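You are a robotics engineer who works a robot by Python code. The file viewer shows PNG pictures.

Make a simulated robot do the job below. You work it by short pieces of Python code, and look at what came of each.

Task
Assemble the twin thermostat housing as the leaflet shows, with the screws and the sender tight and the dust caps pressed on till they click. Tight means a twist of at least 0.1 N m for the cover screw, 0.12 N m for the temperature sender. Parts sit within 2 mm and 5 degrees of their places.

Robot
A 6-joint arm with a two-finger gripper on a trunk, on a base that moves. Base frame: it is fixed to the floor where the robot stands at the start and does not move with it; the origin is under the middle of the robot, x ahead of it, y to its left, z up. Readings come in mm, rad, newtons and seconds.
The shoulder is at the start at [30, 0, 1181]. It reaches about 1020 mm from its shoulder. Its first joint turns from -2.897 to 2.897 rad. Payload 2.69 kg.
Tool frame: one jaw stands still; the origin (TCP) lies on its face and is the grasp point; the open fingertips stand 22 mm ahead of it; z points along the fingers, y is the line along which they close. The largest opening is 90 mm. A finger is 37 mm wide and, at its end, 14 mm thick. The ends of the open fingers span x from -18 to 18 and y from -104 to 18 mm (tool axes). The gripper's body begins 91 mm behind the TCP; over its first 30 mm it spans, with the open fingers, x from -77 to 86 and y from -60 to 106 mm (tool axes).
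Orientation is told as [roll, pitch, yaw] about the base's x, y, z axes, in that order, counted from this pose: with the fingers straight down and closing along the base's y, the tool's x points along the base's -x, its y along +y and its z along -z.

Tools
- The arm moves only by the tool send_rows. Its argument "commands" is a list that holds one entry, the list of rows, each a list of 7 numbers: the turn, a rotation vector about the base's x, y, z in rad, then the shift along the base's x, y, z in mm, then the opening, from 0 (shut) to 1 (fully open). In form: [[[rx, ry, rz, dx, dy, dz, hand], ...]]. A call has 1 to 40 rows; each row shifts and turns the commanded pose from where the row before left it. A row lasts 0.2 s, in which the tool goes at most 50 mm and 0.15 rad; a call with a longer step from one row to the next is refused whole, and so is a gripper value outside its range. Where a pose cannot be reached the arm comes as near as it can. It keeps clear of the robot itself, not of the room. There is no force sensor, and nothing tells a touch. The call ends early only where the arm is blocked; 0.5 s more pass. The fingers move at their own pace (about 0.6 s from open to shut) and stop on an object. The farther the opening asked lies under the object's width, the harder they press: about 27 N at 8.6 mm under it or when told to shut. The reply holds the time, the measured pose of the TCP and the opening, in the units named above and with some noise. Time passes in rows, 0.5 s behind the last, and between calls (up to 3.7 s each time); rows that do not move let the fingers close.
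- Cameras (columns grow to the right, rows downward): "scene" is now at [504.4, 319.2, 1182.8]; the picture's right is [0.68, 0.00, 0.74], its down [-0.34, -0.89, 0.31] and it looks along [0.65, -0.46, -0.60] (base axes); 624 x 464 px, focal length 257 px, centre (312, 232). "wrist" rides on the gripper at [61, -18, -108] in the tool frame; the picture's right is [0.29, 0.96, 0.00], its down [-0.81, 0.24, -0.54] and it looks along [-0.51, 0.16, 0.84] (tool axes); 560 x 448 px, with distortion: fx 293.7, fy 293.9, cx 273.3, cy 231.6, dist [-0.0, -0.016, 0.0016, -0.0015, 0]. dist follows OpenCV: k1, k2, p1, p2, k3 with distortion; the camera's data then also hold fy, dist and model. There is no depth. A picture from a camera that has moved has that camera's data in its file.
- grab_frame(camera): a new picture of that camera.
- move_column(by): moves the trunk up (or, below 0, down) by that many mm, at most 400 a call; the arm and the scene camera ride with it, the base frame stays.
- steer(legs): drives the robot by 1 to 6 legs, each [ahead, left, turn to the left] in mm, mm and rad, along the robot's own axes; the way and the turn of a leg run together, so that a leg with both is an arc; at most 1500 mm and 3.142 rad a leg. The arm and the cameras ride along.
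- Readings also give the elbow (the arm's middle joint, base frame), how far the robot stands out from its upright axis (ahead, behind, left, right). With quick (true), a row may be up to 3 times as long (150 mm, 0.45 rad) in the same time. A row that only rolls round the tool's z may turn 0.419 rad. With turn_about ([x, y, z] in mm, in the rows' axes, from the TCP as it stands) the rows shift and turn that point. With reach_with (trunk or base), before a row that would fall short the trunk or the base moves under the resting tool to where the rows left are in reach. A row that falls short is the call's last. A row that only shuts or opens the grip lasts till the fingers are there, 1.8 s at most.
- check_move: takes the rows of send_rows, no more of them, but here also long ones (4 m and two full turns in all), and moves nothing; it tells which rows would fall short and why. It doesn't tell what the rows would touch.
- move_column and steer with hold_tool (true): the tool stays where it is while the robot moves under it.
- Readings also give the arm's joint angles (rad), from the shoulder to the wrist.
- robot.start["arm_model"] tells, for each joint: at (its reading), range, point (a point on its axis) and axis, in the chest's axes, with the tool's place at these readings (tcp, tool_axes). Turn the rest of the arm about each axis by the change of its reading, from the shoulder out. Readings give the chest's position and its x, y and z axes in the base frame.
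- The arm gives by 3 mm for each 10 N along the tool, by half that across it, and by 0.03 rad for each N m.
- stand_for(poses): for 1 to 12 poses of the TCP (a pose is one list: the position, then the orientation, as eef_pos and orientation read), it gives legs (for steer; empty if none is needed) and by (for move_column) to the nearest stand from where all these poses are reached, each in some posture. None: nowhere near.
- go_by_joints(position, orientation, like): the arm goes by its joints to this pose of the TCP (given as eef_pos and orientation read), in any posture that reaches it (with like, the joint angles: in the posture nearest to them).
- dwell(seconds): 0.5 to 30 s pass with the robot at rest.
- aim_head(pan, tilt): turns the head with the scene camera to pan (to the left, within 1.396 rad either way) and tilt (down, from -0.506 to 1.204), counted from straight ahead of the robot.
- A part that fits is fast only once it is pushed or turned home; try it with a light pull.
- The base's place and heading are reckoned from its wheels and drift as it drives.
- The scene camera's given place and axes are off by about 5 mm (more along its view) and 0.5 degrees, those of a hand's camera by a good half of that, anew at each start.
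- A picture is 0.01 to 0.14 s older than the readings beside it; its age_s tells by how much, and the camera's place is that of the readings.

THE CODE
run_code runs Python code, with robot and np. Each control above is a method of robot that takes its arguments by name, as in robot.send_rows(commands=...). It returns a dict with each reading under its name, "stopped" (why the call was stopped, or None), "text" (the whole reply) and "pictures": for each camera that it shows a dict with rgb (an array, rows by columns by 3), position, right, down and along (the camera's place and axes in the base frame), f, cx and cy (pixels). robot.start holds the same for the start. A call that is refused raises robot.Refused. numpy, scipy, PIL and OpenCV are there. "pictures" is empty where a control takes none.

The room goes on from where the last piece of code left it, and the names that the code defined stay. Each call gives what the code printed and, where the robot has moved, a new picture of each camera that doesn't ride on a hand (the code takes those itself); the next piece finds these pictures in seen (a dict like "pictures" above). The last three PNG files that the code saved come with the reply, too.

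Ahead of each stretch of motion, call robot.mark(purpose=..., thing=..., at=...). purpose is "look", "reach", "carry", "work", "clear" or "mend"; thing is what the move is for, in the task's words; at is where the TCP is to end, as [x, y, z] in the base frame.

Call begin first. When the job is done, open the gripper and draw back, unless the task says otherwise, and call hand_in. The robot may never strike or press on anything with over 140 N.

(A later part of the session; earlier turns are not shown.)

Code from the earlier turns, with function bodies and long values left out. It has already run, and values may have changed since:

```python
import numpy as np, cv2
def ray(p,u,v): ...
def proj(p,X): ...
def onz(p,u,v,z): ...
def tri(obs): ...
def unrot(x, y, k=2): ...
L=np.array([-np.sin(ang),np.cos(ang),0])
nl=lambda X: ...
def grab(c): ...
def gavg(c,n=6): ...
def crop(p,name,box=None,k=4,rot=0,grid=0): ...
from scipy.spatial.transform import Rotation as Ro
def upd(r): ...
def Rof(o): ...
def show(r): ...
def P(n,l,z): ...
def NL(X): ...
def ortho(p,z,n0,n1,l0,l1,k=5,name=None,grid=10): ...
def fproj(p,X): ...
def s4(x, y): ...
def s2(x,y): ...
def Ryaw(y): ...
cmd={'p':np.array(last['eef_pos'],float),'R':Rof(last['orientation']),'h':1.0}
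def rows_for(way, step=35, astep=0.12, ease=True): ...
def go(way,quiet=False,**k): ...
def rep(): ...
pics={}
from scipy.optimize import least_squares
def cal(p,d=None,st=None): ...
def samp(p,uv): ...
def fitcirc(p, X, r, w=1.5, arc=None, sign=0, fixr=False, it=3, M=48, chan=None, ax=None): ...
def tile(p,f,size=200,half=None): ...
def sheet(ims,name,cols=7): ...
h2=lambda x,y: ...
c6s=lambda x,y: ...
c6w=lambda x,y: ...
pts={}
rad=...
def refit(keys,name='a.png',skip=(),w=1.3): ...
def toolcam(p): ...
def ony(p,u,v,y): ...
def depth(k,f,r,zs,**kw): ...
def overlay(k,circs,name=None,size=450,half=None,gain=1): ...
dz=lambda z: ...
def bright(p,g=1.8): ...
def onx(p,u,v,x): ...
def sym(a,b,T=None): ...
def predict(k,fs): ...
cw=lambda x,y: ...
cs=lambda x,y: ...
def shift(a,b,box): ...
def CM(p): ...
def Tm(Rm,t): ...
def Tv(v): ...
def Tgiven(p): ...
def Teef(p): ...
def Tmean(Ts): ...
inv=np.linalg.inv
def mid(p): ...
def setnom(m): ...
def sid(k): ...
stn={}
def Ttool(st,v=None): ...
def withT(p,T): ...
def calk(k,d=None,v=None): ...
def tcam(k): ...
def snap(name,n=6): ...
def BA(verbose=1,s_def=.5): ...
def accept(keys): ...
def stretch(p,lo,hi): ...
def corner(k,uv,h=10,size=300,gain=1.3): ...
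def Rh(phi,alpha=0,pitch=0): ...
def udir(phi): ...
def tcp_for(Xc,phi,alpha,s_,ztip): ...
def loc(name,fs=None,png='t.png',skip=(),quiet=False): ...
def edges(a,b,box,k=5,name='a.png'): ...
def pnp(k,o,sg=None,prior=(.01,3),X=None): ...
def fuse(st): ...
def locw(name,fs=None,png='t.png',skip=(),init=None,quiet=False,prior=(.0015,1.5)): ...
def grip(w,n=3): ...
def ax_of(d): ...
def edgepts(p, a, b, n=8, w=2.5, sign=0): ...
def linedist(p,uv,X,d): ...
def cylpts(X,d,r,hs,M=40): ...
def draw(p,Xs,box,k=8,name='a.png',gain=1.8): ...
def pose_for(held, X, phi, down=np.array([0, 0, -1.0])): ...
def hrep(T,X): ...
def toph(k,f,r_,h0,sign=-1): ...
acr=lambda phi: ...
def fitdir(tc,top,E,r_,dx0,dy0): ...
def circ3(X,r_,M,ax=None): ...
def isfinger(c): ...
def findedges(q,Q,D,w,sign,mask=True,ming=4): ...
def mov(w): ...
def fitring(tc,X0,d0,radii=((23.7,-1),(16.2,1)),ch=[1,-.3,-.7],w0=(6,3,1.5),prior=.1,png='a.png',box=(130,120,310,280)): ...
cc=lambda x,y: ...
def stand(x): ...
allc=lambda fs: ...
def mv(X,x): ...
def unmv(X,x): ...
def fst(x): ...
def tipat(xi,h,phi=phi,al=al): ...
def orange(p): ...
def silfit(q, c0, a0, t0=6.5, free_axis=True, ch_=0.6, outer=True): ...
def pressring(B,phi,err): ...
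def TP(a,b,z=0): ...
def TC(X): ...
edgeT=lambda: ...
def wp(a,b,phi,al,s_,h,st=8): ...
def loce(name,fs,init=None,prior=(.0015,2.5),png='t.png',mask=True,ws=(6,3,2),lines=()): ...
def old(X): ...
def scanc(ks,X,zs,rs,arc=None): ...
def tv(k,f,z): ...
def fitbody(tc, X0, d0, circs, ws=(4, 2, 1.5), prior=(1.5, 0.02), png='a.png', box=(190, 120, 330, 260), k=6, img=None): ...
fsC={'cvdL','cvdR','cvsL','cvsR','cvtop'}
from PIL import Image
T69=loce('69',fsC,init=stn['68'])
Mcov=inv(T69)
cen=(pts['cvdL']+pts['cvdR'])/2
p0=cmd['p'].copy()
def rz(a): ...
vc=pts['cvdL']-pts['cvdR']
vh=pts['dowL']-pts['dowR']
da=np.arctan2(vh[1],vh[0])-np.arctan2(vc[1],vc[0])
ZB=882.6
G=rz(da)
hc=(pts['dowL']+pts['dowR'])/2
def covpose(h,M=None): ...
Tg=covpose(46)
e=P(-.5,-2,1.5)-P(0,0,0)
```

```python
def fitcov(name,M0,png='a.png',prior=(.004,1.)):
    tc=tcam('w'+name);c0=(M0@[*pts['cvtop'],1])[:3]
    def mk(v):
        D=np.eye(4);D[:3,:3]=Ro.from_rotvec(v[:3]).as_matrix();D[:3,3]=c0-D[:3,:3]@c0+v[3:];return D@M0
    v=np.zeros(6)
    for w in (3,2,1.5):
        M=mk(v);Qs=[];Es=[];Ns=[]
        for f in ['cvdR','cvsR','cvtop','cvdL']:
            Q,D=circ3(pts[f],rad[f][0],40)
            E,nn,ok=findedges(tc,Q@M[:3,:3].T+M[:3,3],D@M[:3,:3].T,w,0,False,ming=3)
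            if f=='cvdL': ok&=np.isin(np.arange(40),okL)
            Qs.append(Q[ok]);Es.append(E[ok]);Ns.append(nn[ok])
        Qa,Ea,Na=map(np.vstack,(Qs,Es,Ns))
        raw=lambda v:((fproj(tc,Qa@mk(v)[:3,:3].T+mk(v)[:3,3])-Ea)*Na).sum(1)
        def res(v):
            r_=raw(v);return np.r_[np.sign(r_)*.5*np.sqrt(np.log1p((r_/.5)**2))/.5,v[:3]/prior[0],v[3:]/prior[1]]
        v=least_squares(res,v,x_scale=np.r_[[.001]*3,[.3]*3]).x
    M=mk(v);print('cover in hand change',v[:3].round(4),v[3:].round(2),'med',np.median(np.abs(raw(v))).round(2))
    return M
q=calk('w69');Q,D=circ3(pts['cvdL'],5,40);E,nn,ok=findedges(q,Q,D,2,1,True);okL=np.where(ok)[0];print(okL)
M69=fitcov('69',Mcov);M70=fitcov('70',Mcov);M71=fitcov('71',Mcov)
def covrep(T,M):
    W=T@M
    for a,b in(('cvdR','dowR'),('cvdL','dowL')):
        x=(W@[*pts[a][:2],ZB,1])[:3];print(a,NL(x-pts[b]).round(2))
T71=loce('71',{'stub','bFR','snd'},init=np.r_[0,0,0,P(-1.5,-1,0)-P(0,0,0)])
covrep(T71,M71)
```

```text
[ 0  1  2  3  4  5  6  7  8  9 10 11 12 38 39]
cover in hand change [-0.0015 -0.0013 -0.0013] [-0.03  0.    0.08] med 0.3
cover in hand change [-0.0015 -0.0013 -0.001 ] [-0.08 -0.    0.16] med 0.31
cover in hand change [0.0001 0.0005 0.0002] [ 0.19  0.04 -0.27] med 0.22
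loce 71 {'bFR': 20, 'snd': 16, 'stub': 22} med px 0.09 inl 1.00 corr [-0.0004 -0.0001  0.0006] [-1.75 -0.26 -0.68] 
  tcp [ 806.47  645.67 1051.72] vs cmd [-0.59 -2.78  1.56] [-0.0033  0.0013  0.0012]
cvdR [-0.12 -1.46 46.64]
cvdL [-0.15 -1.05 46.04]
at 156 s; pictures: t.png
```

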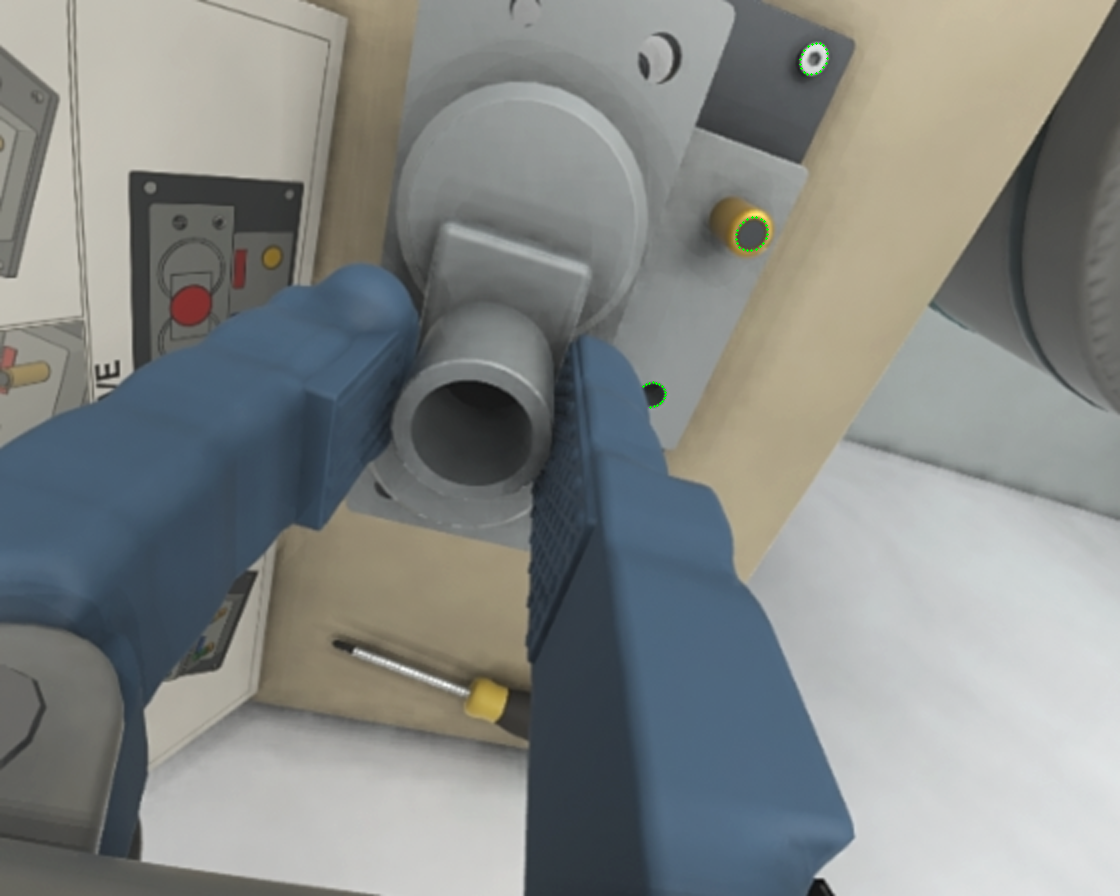

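```python
def goto_true(Tg,Tnow,step=15,h=None,**k):
    # command so that the true pose becomes Tg, given that the true pose is Tnow at the present command
    dp=Tg[:3,3]-Tnow[:3,3];dR=Tg[:3,:3]@Tnow[:3,:3].T
    return go([(cmd['p']+dp,dR@cmd['R'],h,step)],**k)
Mc=Mcov.copy()
goto_true(covpose(13.5,Mc),T71,step=10)
snap('72')
M72=fitcov('72',Mcov)
T72=loce('72',{'stub','bFR','snd'},init=stn['71'])
covrep(T72,M72);covrep(T72,Mcov)
```

```text
t 157.0 nl [ 809.2  646.8 1017.9] err [ 2.1 -2.4  0.3] rot err [0.0026 0.0005 0.0008] w 31.6 q [-0.414, 0.08, 0.0, 2.11, 0.012, 0.948, -1.141] chest z 1040.8 None
cover in hand change [-0.0018 -0.0019 -0.0018] [ 0.04  0.06 -0.02] med 0.31
loce 72 {'bFR': 20, 'snd': 18, 'stub': 22} med px 0.13 inl 1.00 corr [-0.0001 -0.0001  0.0005] [-2.43  0.04 -0.06] 
  tcp [ 806.76  646.82 1017.84] vs cmd [-0.38 -2.41  0.24] [0.0025 0.0005 0.0014]
cvdR [-0.    0.71 11.69]
cvdL [-0.17  1.16 12.67]
cvdR [ 0.08  0.63 11.77]
cvdL [ 0.18  0.99 12.54]
at 157 s; pictures: scene, t.png
```

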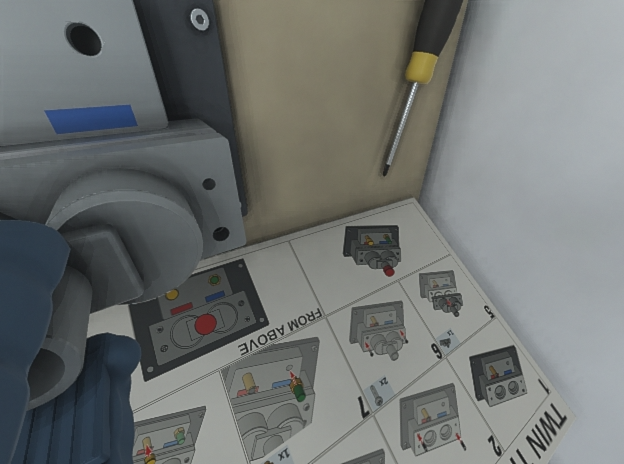

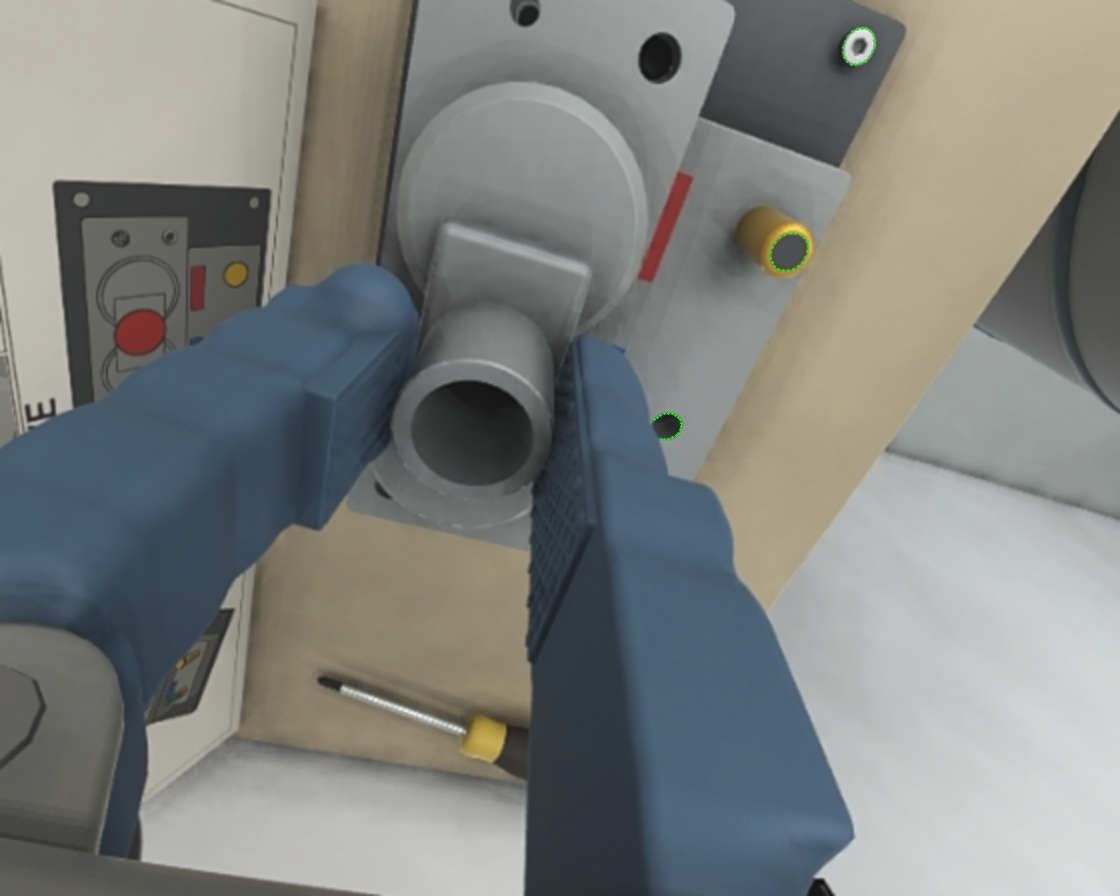

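```python
Tg=covpose(12.0,Mc)
rv=Ro.from_matrix(Tg[:3,:3]@T72[:3,:3].T).as_rotvec();dp=Tg[:3,3]-T72[:3,3];print(rv.round(4),NL(dp).round(2))
R1=Ro.from_rotvec(rv*.7).as_matrix()@cmd['R'];p1=cmd['p']+dp*np.array([1,1,0])
go([(p1,R1,None),(p1-dz(7),None,None,2.5)],ease=False)
snap('73')
M73=fitcov('73',Mcov)
T73=loce('73',{'stub','bFR','snd'},init=stn['72'])
covrep(T73,M73);covrep(T73,Mcov)
```

```text
[-0.0058  0.0008 -0.0001] [-0.21 -0.37 -0.18]
t 158.1 nl [ 809.4  645.7 1011.4] err [ 2.5 -3.2  0.8] rot err [-0.0041 -0.0003  0.0009] w 31.6 q [-0.419, 0.089, 0.0, 2.121, -0.002, 0.93, -1.129] chest z 1040.8 None
cover in hand change [-0.002  -0.0016 -0.0021] [0.01 0.04 0.01] med 0.29
loce 73 {'bFR': 20, 'snd': 17, 'stub': 22} med px 0.10 inl 1.00 corr [-0.0006 -0.      0.0007] [-2.93  0.84 -0.23] 
  tcp [ 806.52  646.55 1011.17] vs cmd [-0.41 -2.31  0.57] [-0.0047 -0.0003  0.0017]
cvdR [ 0.09 -0.37  5.78]
cvdL [-0.14  0.11  5.35]
cvdR [ 0.14 -0.44  5.86]
cvdL [ 0.21 -0.07  5.28]
at 158 s; pictures: scene, t.png
```

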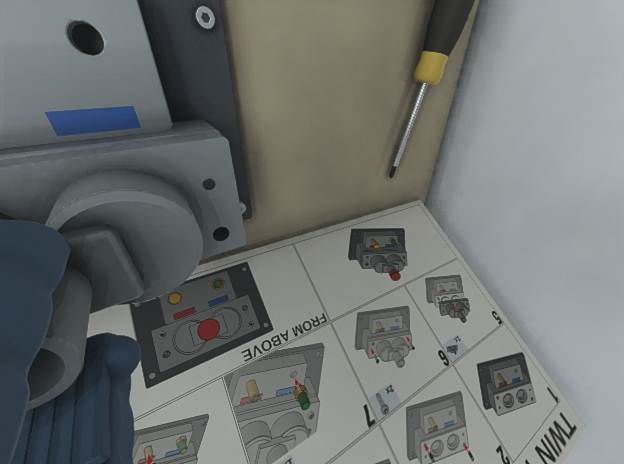

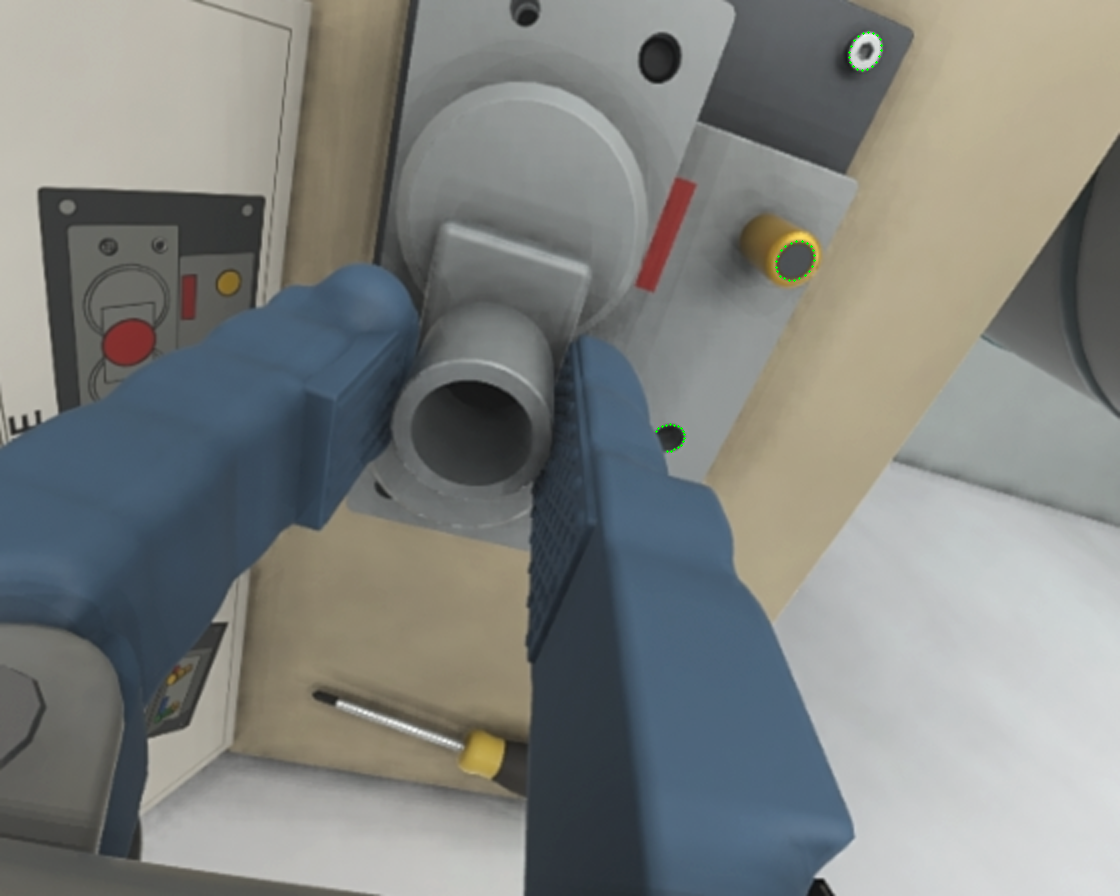

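```python
robot.mark(purpose='work',thing='cover',at=[float(x) for x in cmd['p']-dz(6)])
go([(cmd['p']-dz(11),None,None,2.8)],ease=False)
snap('74')
M74=fitcov('74',Mcov)
T74=loce('74',{'stub','bFR','snd'},init=stn['73'])
covrep(T74,M74);covrep(T74,Mcov)
```

```text
t 159.2 nl [ 808.7  645.9 1008.2] err [ 1.7 -3.   8.6] rot err [-0.0048 -0.0022  0.0009] w 31.6 q [-0.419, 0.098, 0.0, 2.122, -0.002, 0.918, -1.127] chest z 1041.6 None
cover in hand change [-0.0044 -0.0056 -0.0025] [ 0.06 -0.02  0.08] med 0.31
loce 74 {'bFR': 20, 'snd': 16, 'stub': 22} med px 0.12 inl 1.00 corr [ 0.     -0.0002  0.0007] [-2.17  0.56 -0.51] 
  tcp [ 806.48  646.43 1007.69] vs cmd [-0.45 -2.44  8.09] [-0.0048 -0.0024  0.0016]
cvdR [ 0.1  -0.17  1.93]
cvdL [-0.19  0.32  2.16]
cvdR [ 0.24 -0.53  2.33]
cvdL [ 0.32 -0.16  1.92]
at 159 s; pictures: scene, t.png
```

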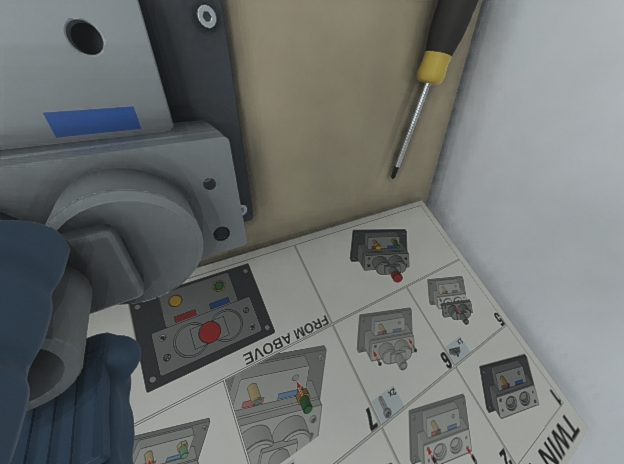

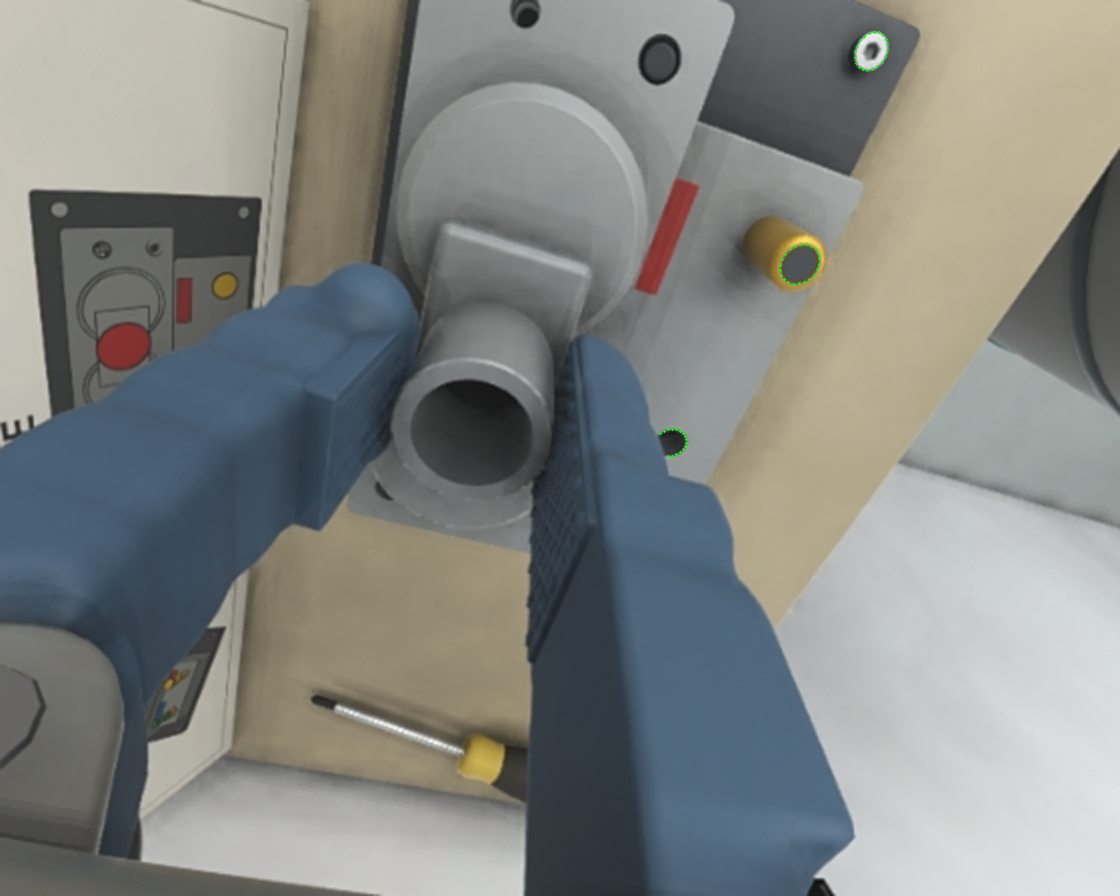

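```python
crop(pics['s74'],'a.png',(100,100,270,260),6)
crop(pics['s74'],'b.png',(320,210,470,440),5)
print([k for k in pics])
```

```text
['w3', 's4', 'w5', 's5', 'w6', 's6', 'w7', 's7', 'w8', 's8', 'w9', 's9', 'w10', 's10', 'w11', 's11', 'w12', 's12', 'w13', 's13', 'w14', 's14', 'w15', 's15', 'w16', 's16', 'w17', 's17', 'w18', 's18', 'w19', 's19', 'w20', 's20', 'w21', 's21', 'w22', 's22', 'w23', 's23', 'w24', 's24', 'w25', 's25', 'w26', 's26', 'w27', 's27', 'w28', 's28', 'w29', 's29', 'w30', 's30', 'w31', 's31', 'w32', 's32', 'w33', 's33', 'w34', 's34', 'w35', 's35', 'w36', 's36', 'w37', 's37', 'w38', 's38', 'w39', 's39', 'w40', 's40', 'w41', 's41', 'w42', 's42', 'w43', 's43', 'w44', 's44', 'w45', 's45', 'w46', 's46', 'w47', 's47', 'w48', 's48', 'w49', 's49', 'w50', 's50', 'w51', 's51', 'w52', 's52', 'w53', 's53', 'w54', 's54', 'w55', 's55', 'w56', 's56', 'w57', 's57', 'w58', 's58', 'w59', 's59', 'w60', 's60', 'w61', 's61', 'w62', 's62', 'w63', 's63', 'w64', 's64', 'w65', 's65', 'w66', 's66', 'w67', 's67', 'w68', 's68', 'w69', 's69', 'w70', 's70', 'w71', 's71', 'w72', 's72', 'w73', 's73', 'w74', 's74']
at 159 s; pictures: a.png, b.png
```

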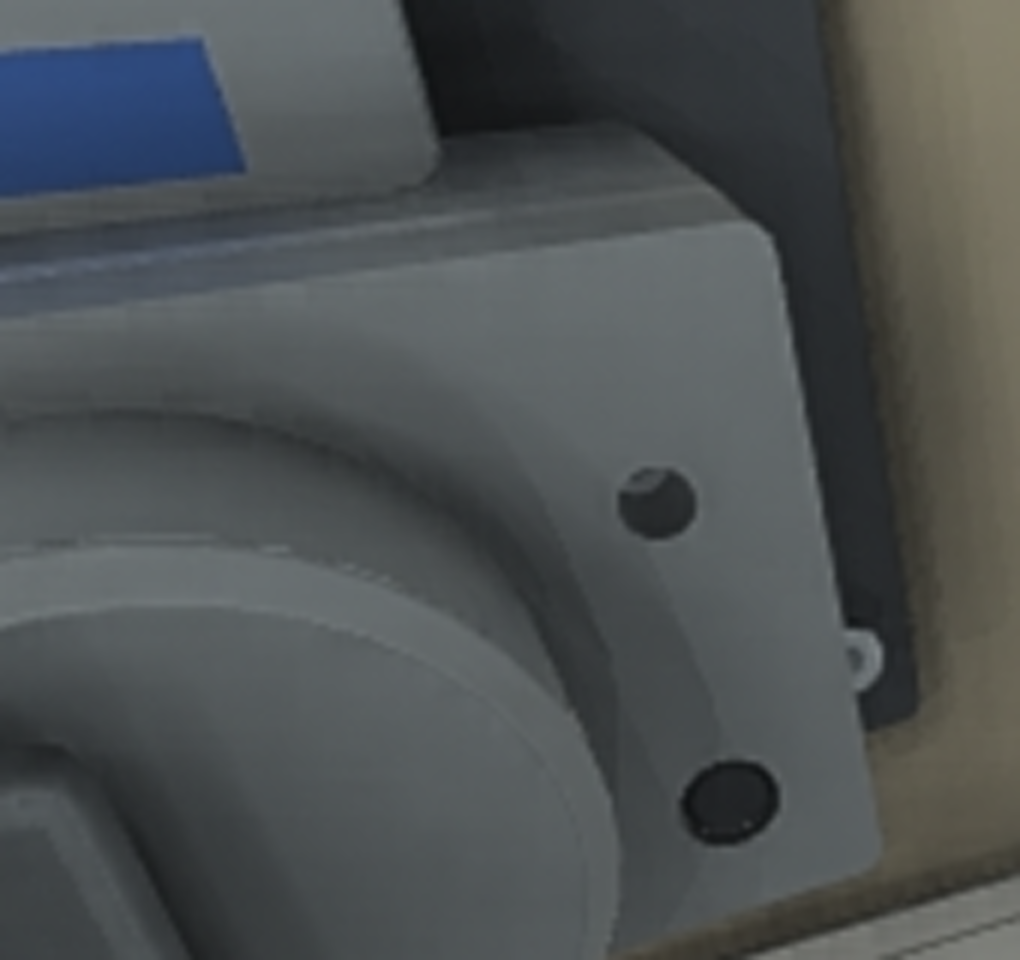

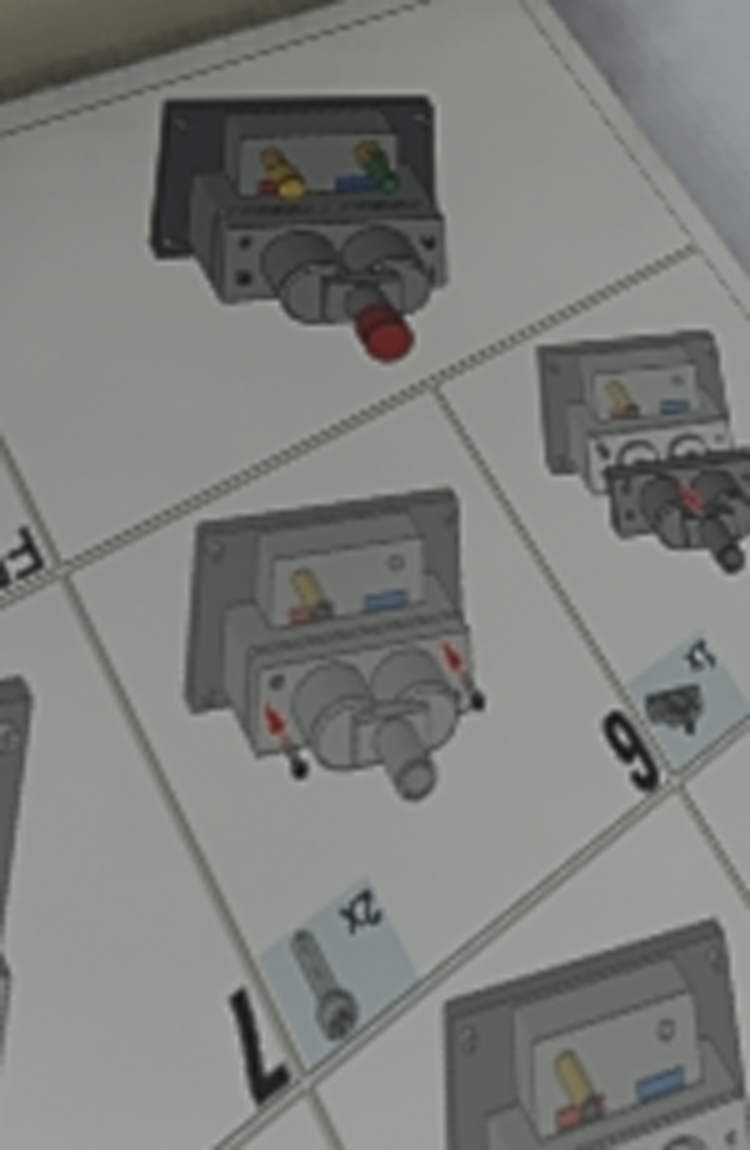

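```python
def leaf(l,z):
    n=975+(z-885)*(70/265);return P(n,l,z)
best=[]
for name,X in (('panel7',leaf(715,1015)),('final',leaf(920,930))):
    sc=[]
    for k,p in pics.items():
        try:
            uv=fproj(p,X)[0];uv2=fproj(p,X+L*5)[0];uv3=fproj(p,X+dz(5))[0]
        except Exception as e: continue
        H,W=p['rgb'].shape[:2]
        if (X-p['position'])@p['along']>30 and 20<uv[0]<W-20 and 20<uv[1]<H-20:
            a,b=uv2-uv,uv3-uv;sc.append((round(np.linalg.norm(b)/5,2),k,uv.round().tolist()))
    sc.sort(reverse=True);print(name,sc[:10])
```

```text
panel7 [(np.float64(4.31), 's26', [577.0, 147.0]), (np.float64(3.92), 's27', [545.0, 113.0]), (np.float64(3.87), 's25', [553.0, 145.0]), (np.float64(3.33), 's24', [529.0, 146.0]), (np.float64(1.4), 's74', [291.0, 434.0]), (np.float64(1.38), 's73', [289.0, 430.0]), (np.float64(1.35), 's66', [326.0, 415.0]), (np.float64(1.31), 's72', [285.0, 422.0]), (np.float64(1.08), 's70', [466.0, 131.0]), (np.float64(1.06), 's71', [270.0, 386.0])]
final [(np.float64(1.26), 'w65', [23.0, 427.0]), (np.float64(1.22), 'w64', [28.0, 418.0]), (np.float64(1.21), 'w26', [460.0, 341.0]), (np.float64(1.2), 'w63', [28.0, 413.0]), (np.float64(1.17), 'w25', [455.0, 334.0]), (np.float64(1.16), 'w27', [464.0, 331.0]), (np.float64(1.13), 'w24', [450.0, 330.0]), (np.float64(1.05), 'w74', [44.0, 363.0]), (np.float64(1.04), 'w66', [47.0, 384.0]), (np.float64(1.03), 'w73', [46.0, 360.0])]
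at 159 s; pictures: none, as the robot has not moved
```

```python
def big(k,name,s=2,rot=0,g=1.):
    im=Image.fromarray(np.clip(pics[k]['rgb']*g,0,255).astype(np.uint8));im=im.resize((im.width*s,im.height*s),Image.LANCZOS)
    if rot: im=im.rotate(rot,expand=True)
    im.save(name)
big('s26','a.png',g=1.3);big('w26','b.png');big('w65','c.png')
```

```text
at 159 s; pictures: a.png, b.png, c.png
```

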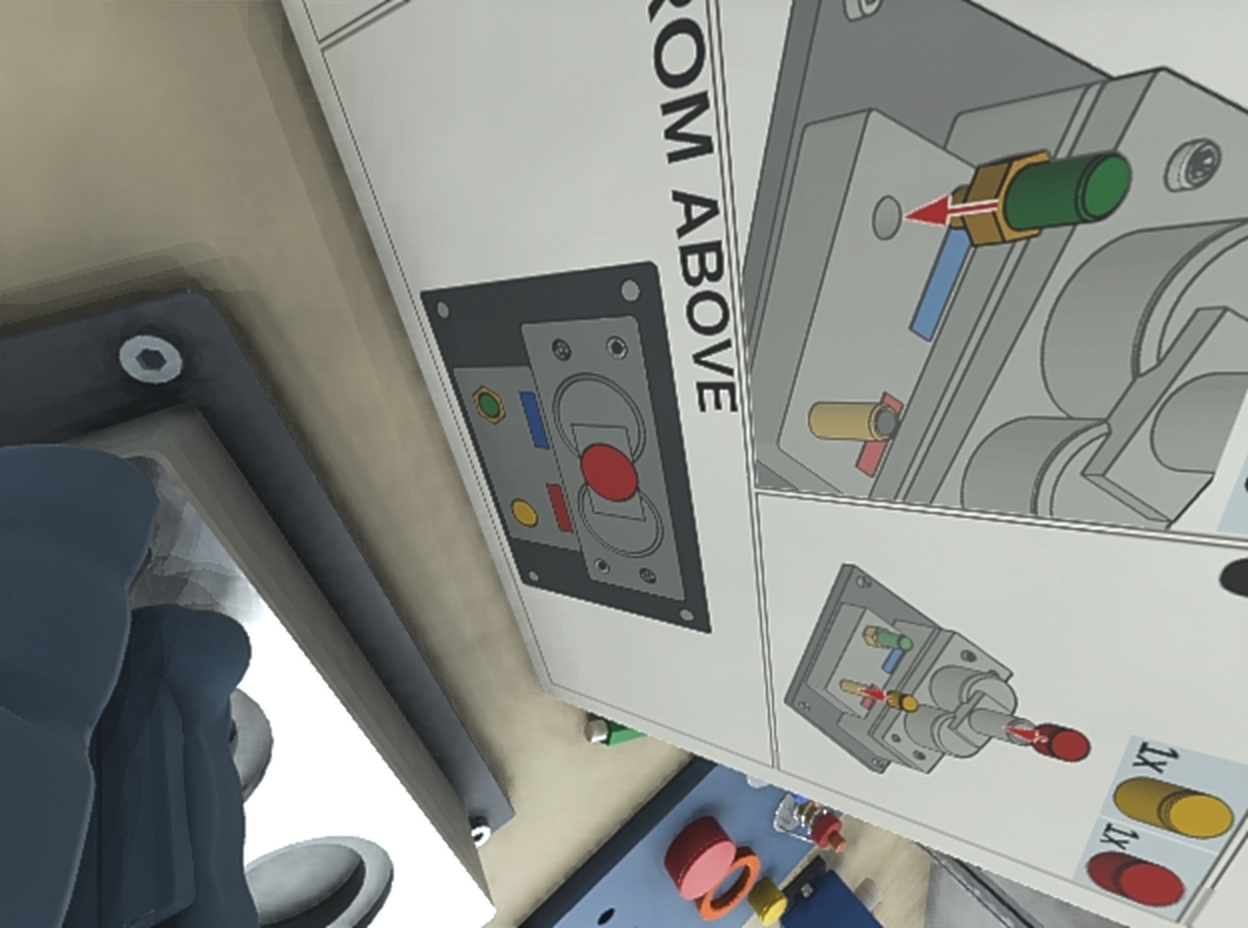

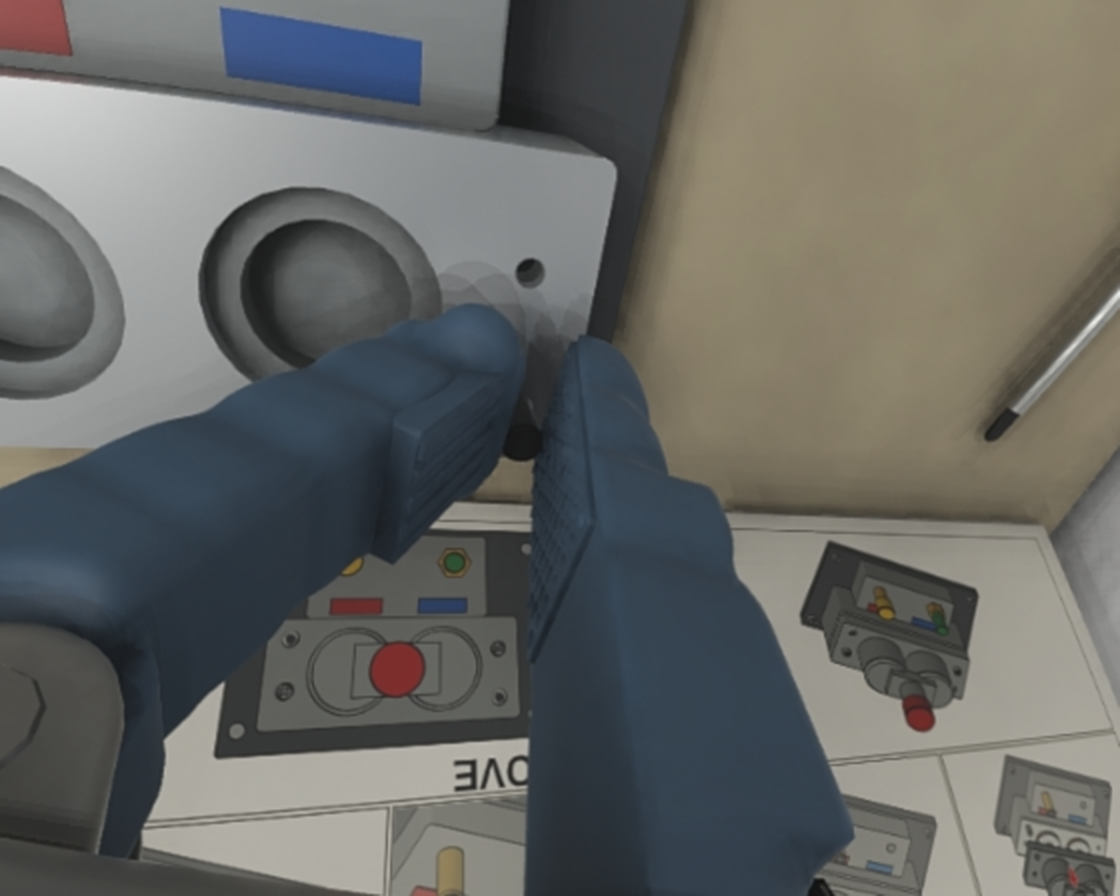

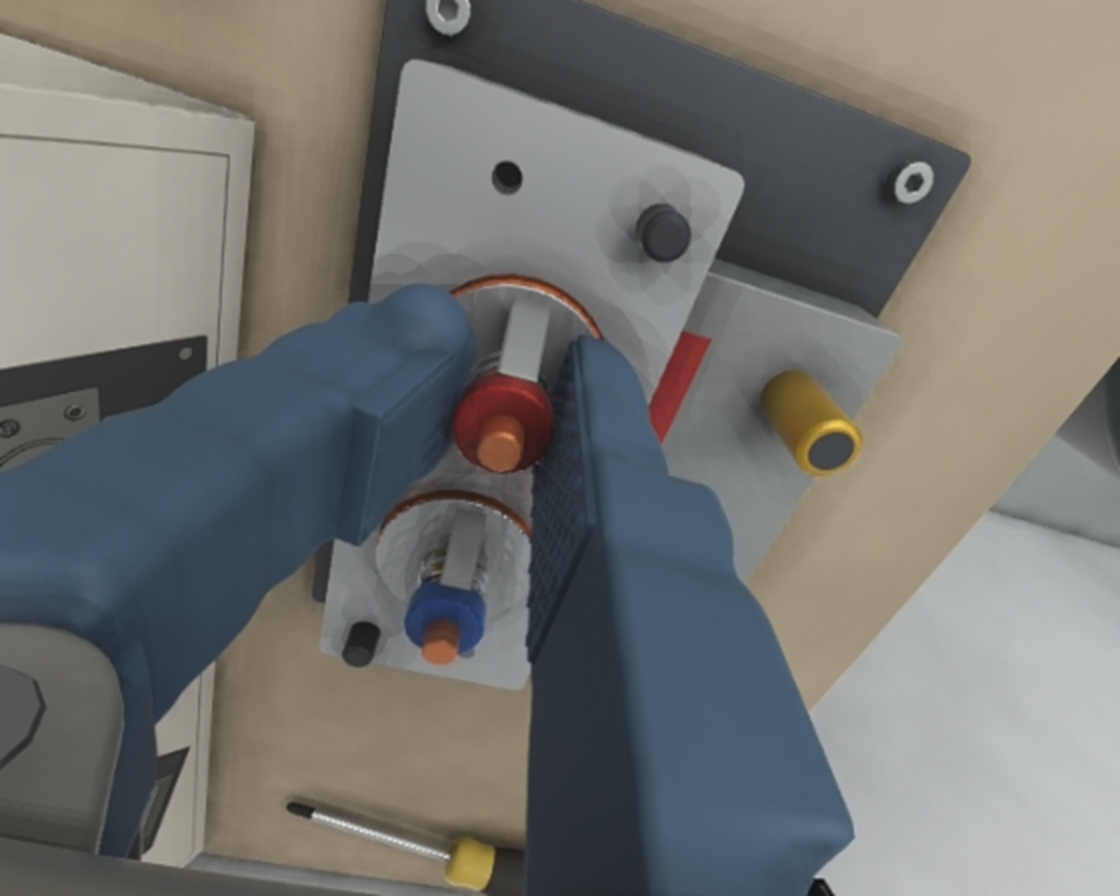

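```python
big('w3','a.png');big('w5','b.png');big('s64','c.png',g=1.3)
am=robot.start['arm_model'];print(am)
```

```text
{'at': [-0.55467, 0.33929, 0.0, 1.98409, -0.00087, 0.81716, 0.55501], 'range': [[-2.86234, 2.86234], [-1.46608, 2.05949], [0.0, 0.0], [0.03491, 2.56563], [-2.86234, 2.86234], [-2.00713, 2.00713], [-3.00197, 3.00197]], 'point': [[27.7, -1.2, -172.4], [27.3, -1.4, 0.7], [61.4, 19.8, 115.6], [172.8, 88.9, 370.5], [270.3, 149.2, 317.8], [428.7, 247.3, 144.3], [428.9, 247.4, 74.3]], 'axis': [[0.0023, 0.0012, -1.0], [-0.5266, 0.8501, -0.0002], [0.0, 0.0, 0.0], [-0.5266, 0.8501, -0.0002], [0.6222, 0.3852, -0.6816], [-0.5271, 0.8498, -0.0009], [0.0037, 0.0013, -1.0]], 'slides': [False, False, False, False, False, False, False], 'tcp': [429.6, 247.6, -93.7], 'tool_axes': [[-1.0, -0.0001, -0.0037], [-0.0001, 1.0, 0.0013], [0.0037, 0.0013, -1.0]]}
at 159 s; pictures: a.png, b.png, c.png
```

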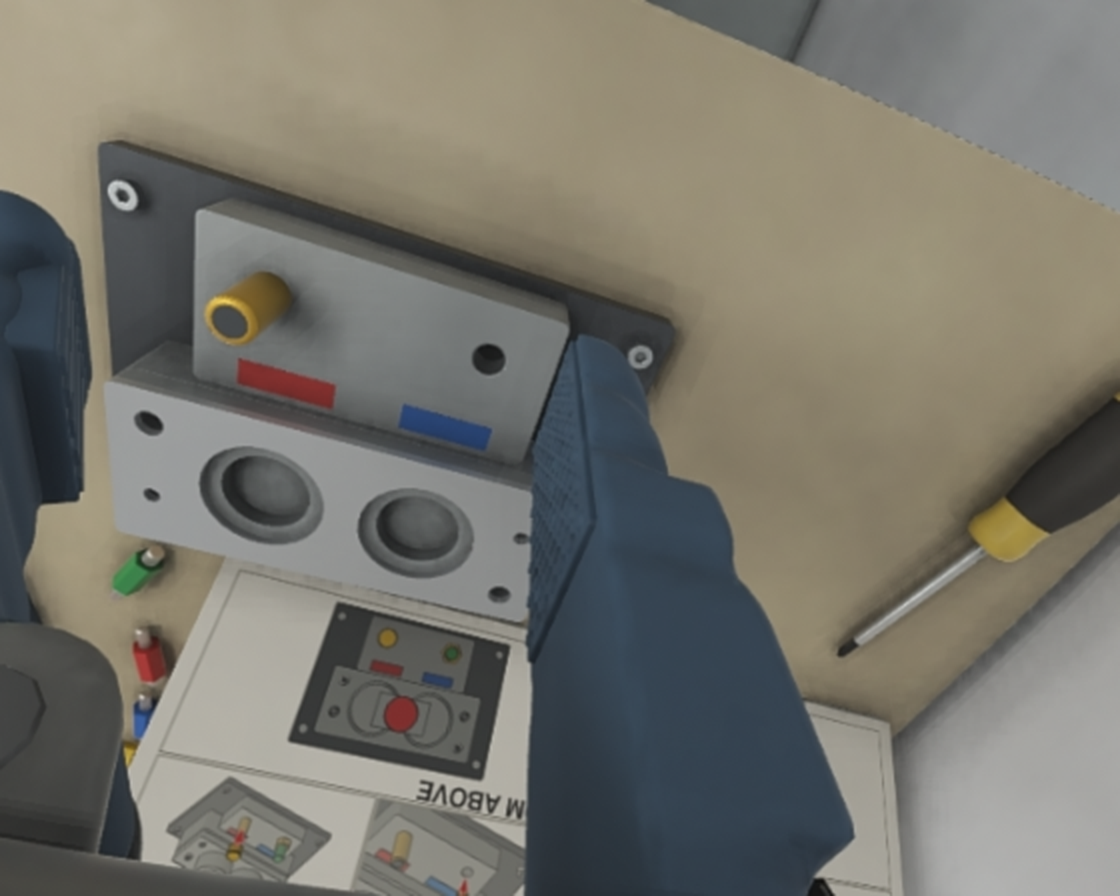

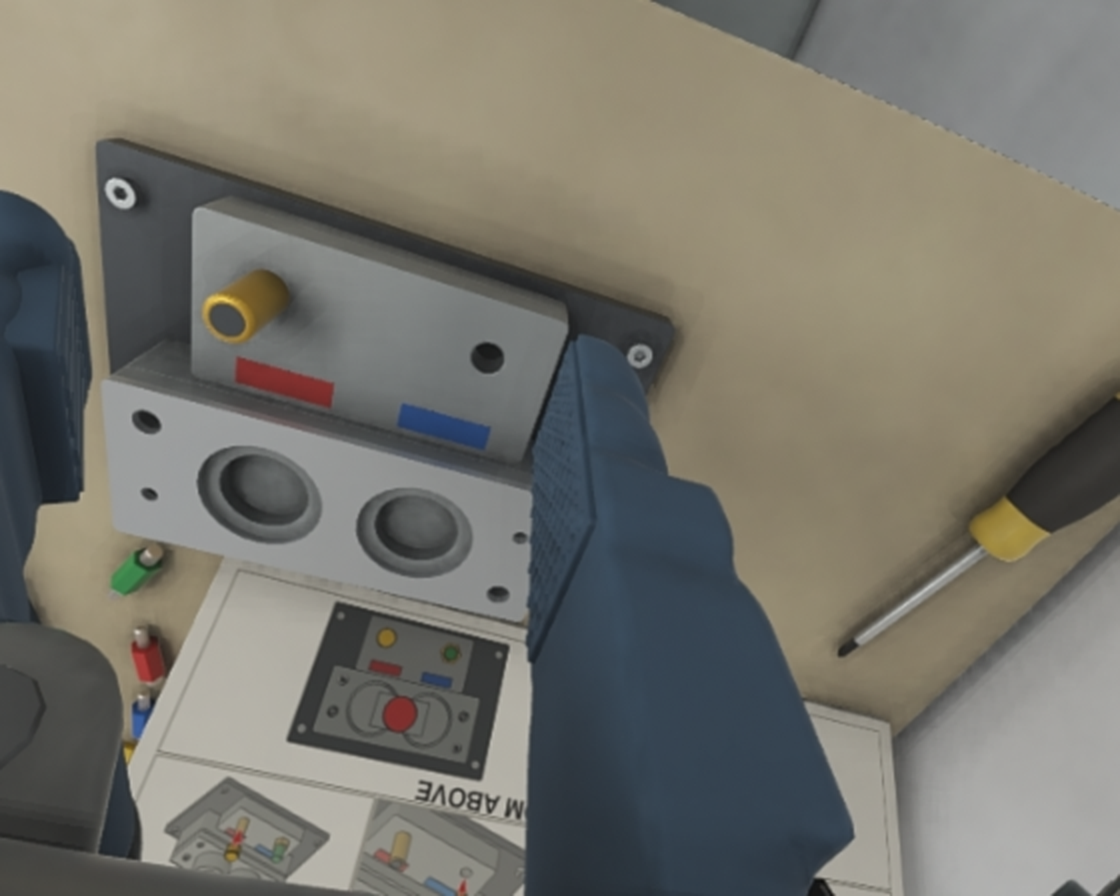

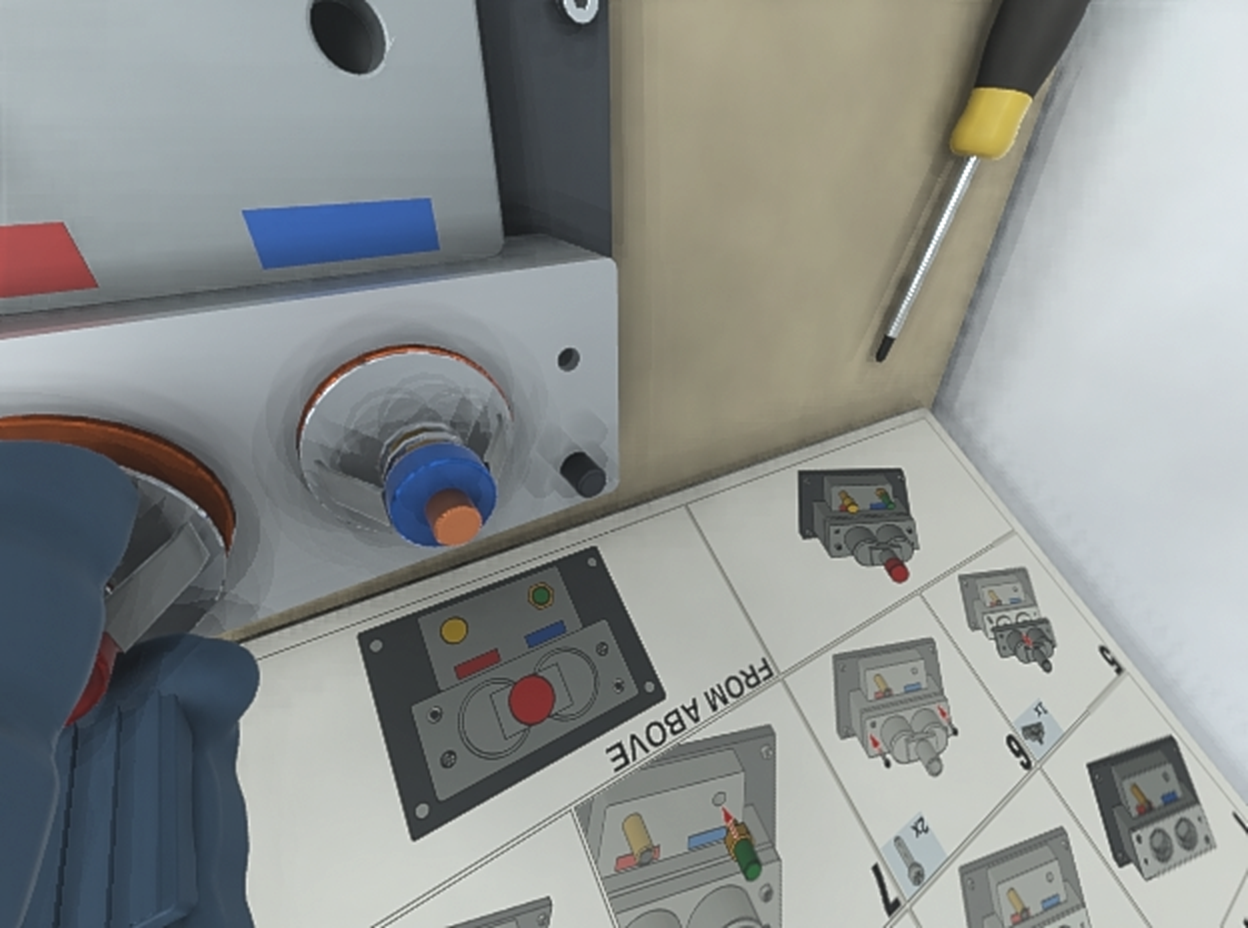

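```python
print([k for k in stn])
ortho(calk('w5'),895,600,1000,860,1120,3,'a.png',20)
ortho(calk('w71'),895,600,1000,860,1120,3,'b.png',20)
ortho(calk('s71'),895,600,1000,860,1120,3,'c.png',20)
```

```text
['3', '5', '6', '7', '8', '9', '10', '11', '12', '13', '14', '15', '16', '17', '18', '19', '20', '21', '22', '24', '25', '26', '27', '28', '29', '30', '31', '32', '33', '34', '36', '37', '38', '40', '41', '42', '43', '44', '45', '46', '48', '49', '50', '51', '52', '53', '54', '56', '57', '58', '59', '60', '61', '63', '64', '65', '66', '67', '68', '69', '71', '72', '73', '74']
at 159 s; pictures: a.png, b.png, c.png
```

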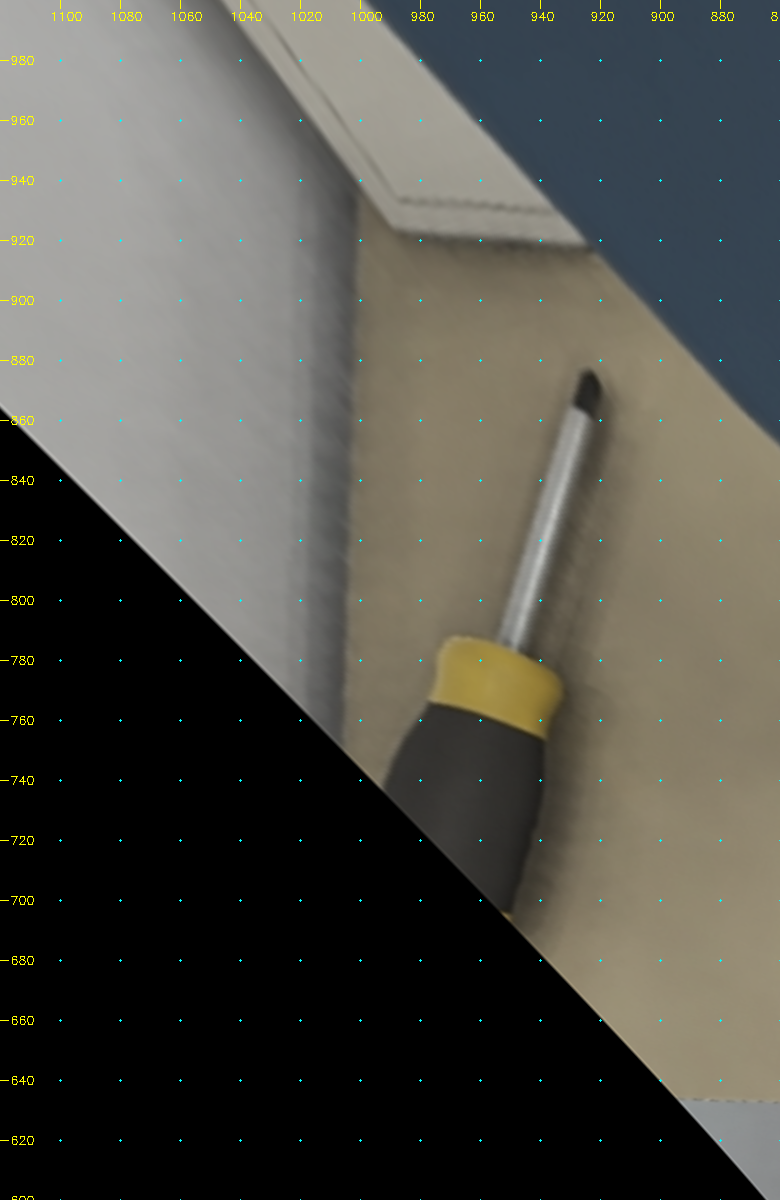

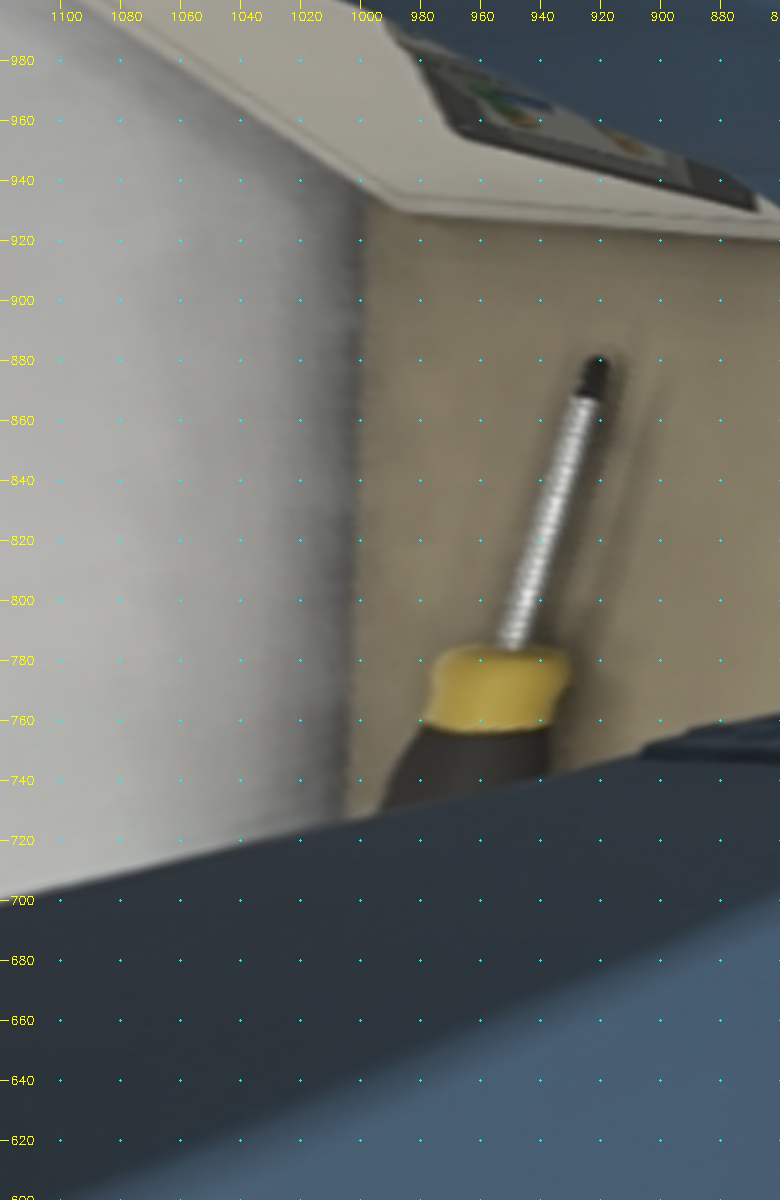

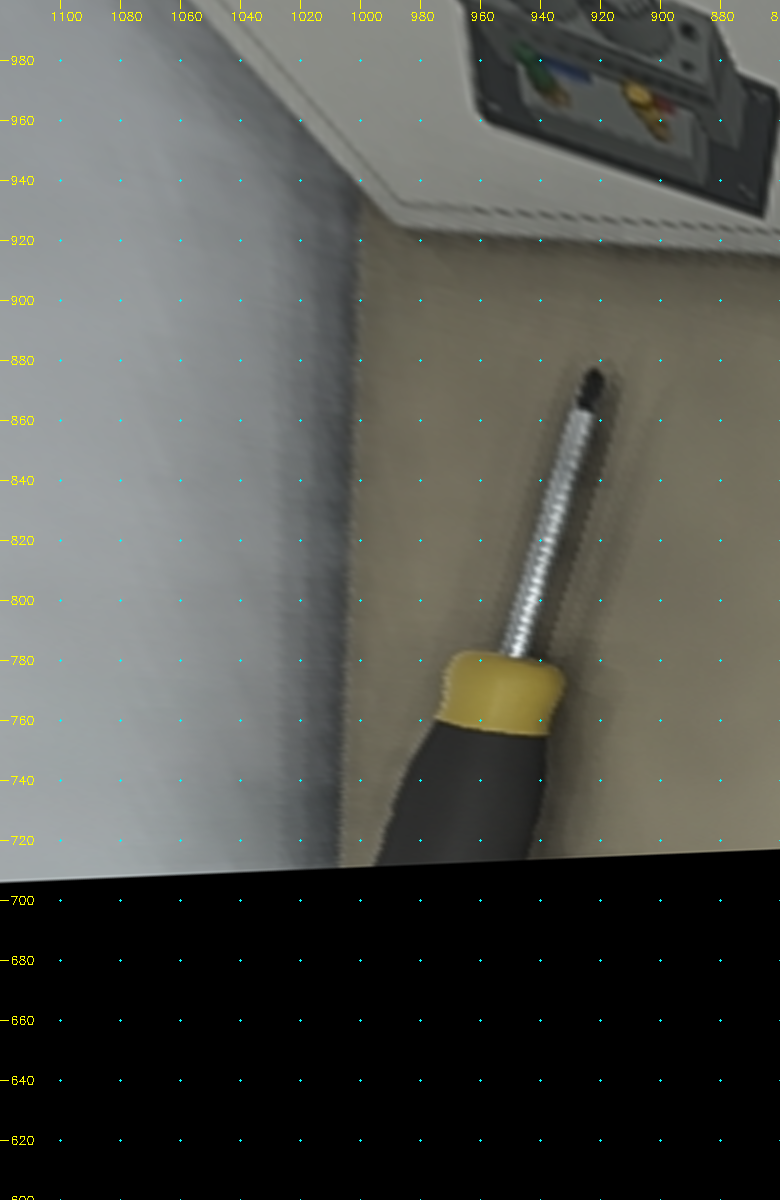

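```python
import glob,os
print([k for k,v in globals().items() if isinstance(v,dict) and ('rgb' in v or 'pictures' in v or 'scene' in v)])
print(sorted(glob.glob('*.png')))
big('s4','a.png');big('s5','b.png')
Image.fromarray(robot.start['pictures']['scene']['rgb']).resize((1248,928),Image.LANCZOS).save('c.png')
```

```text
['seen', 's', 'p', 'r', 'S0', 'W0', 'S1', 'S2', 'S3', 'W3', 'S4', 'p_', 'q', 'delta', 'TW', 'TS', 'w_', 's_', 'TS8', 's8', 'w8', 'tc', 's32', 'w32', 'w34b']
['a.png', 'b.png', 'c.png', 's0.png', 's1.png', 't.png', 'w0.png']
at 159 s; pictures: a.png, b.png, c.png
```

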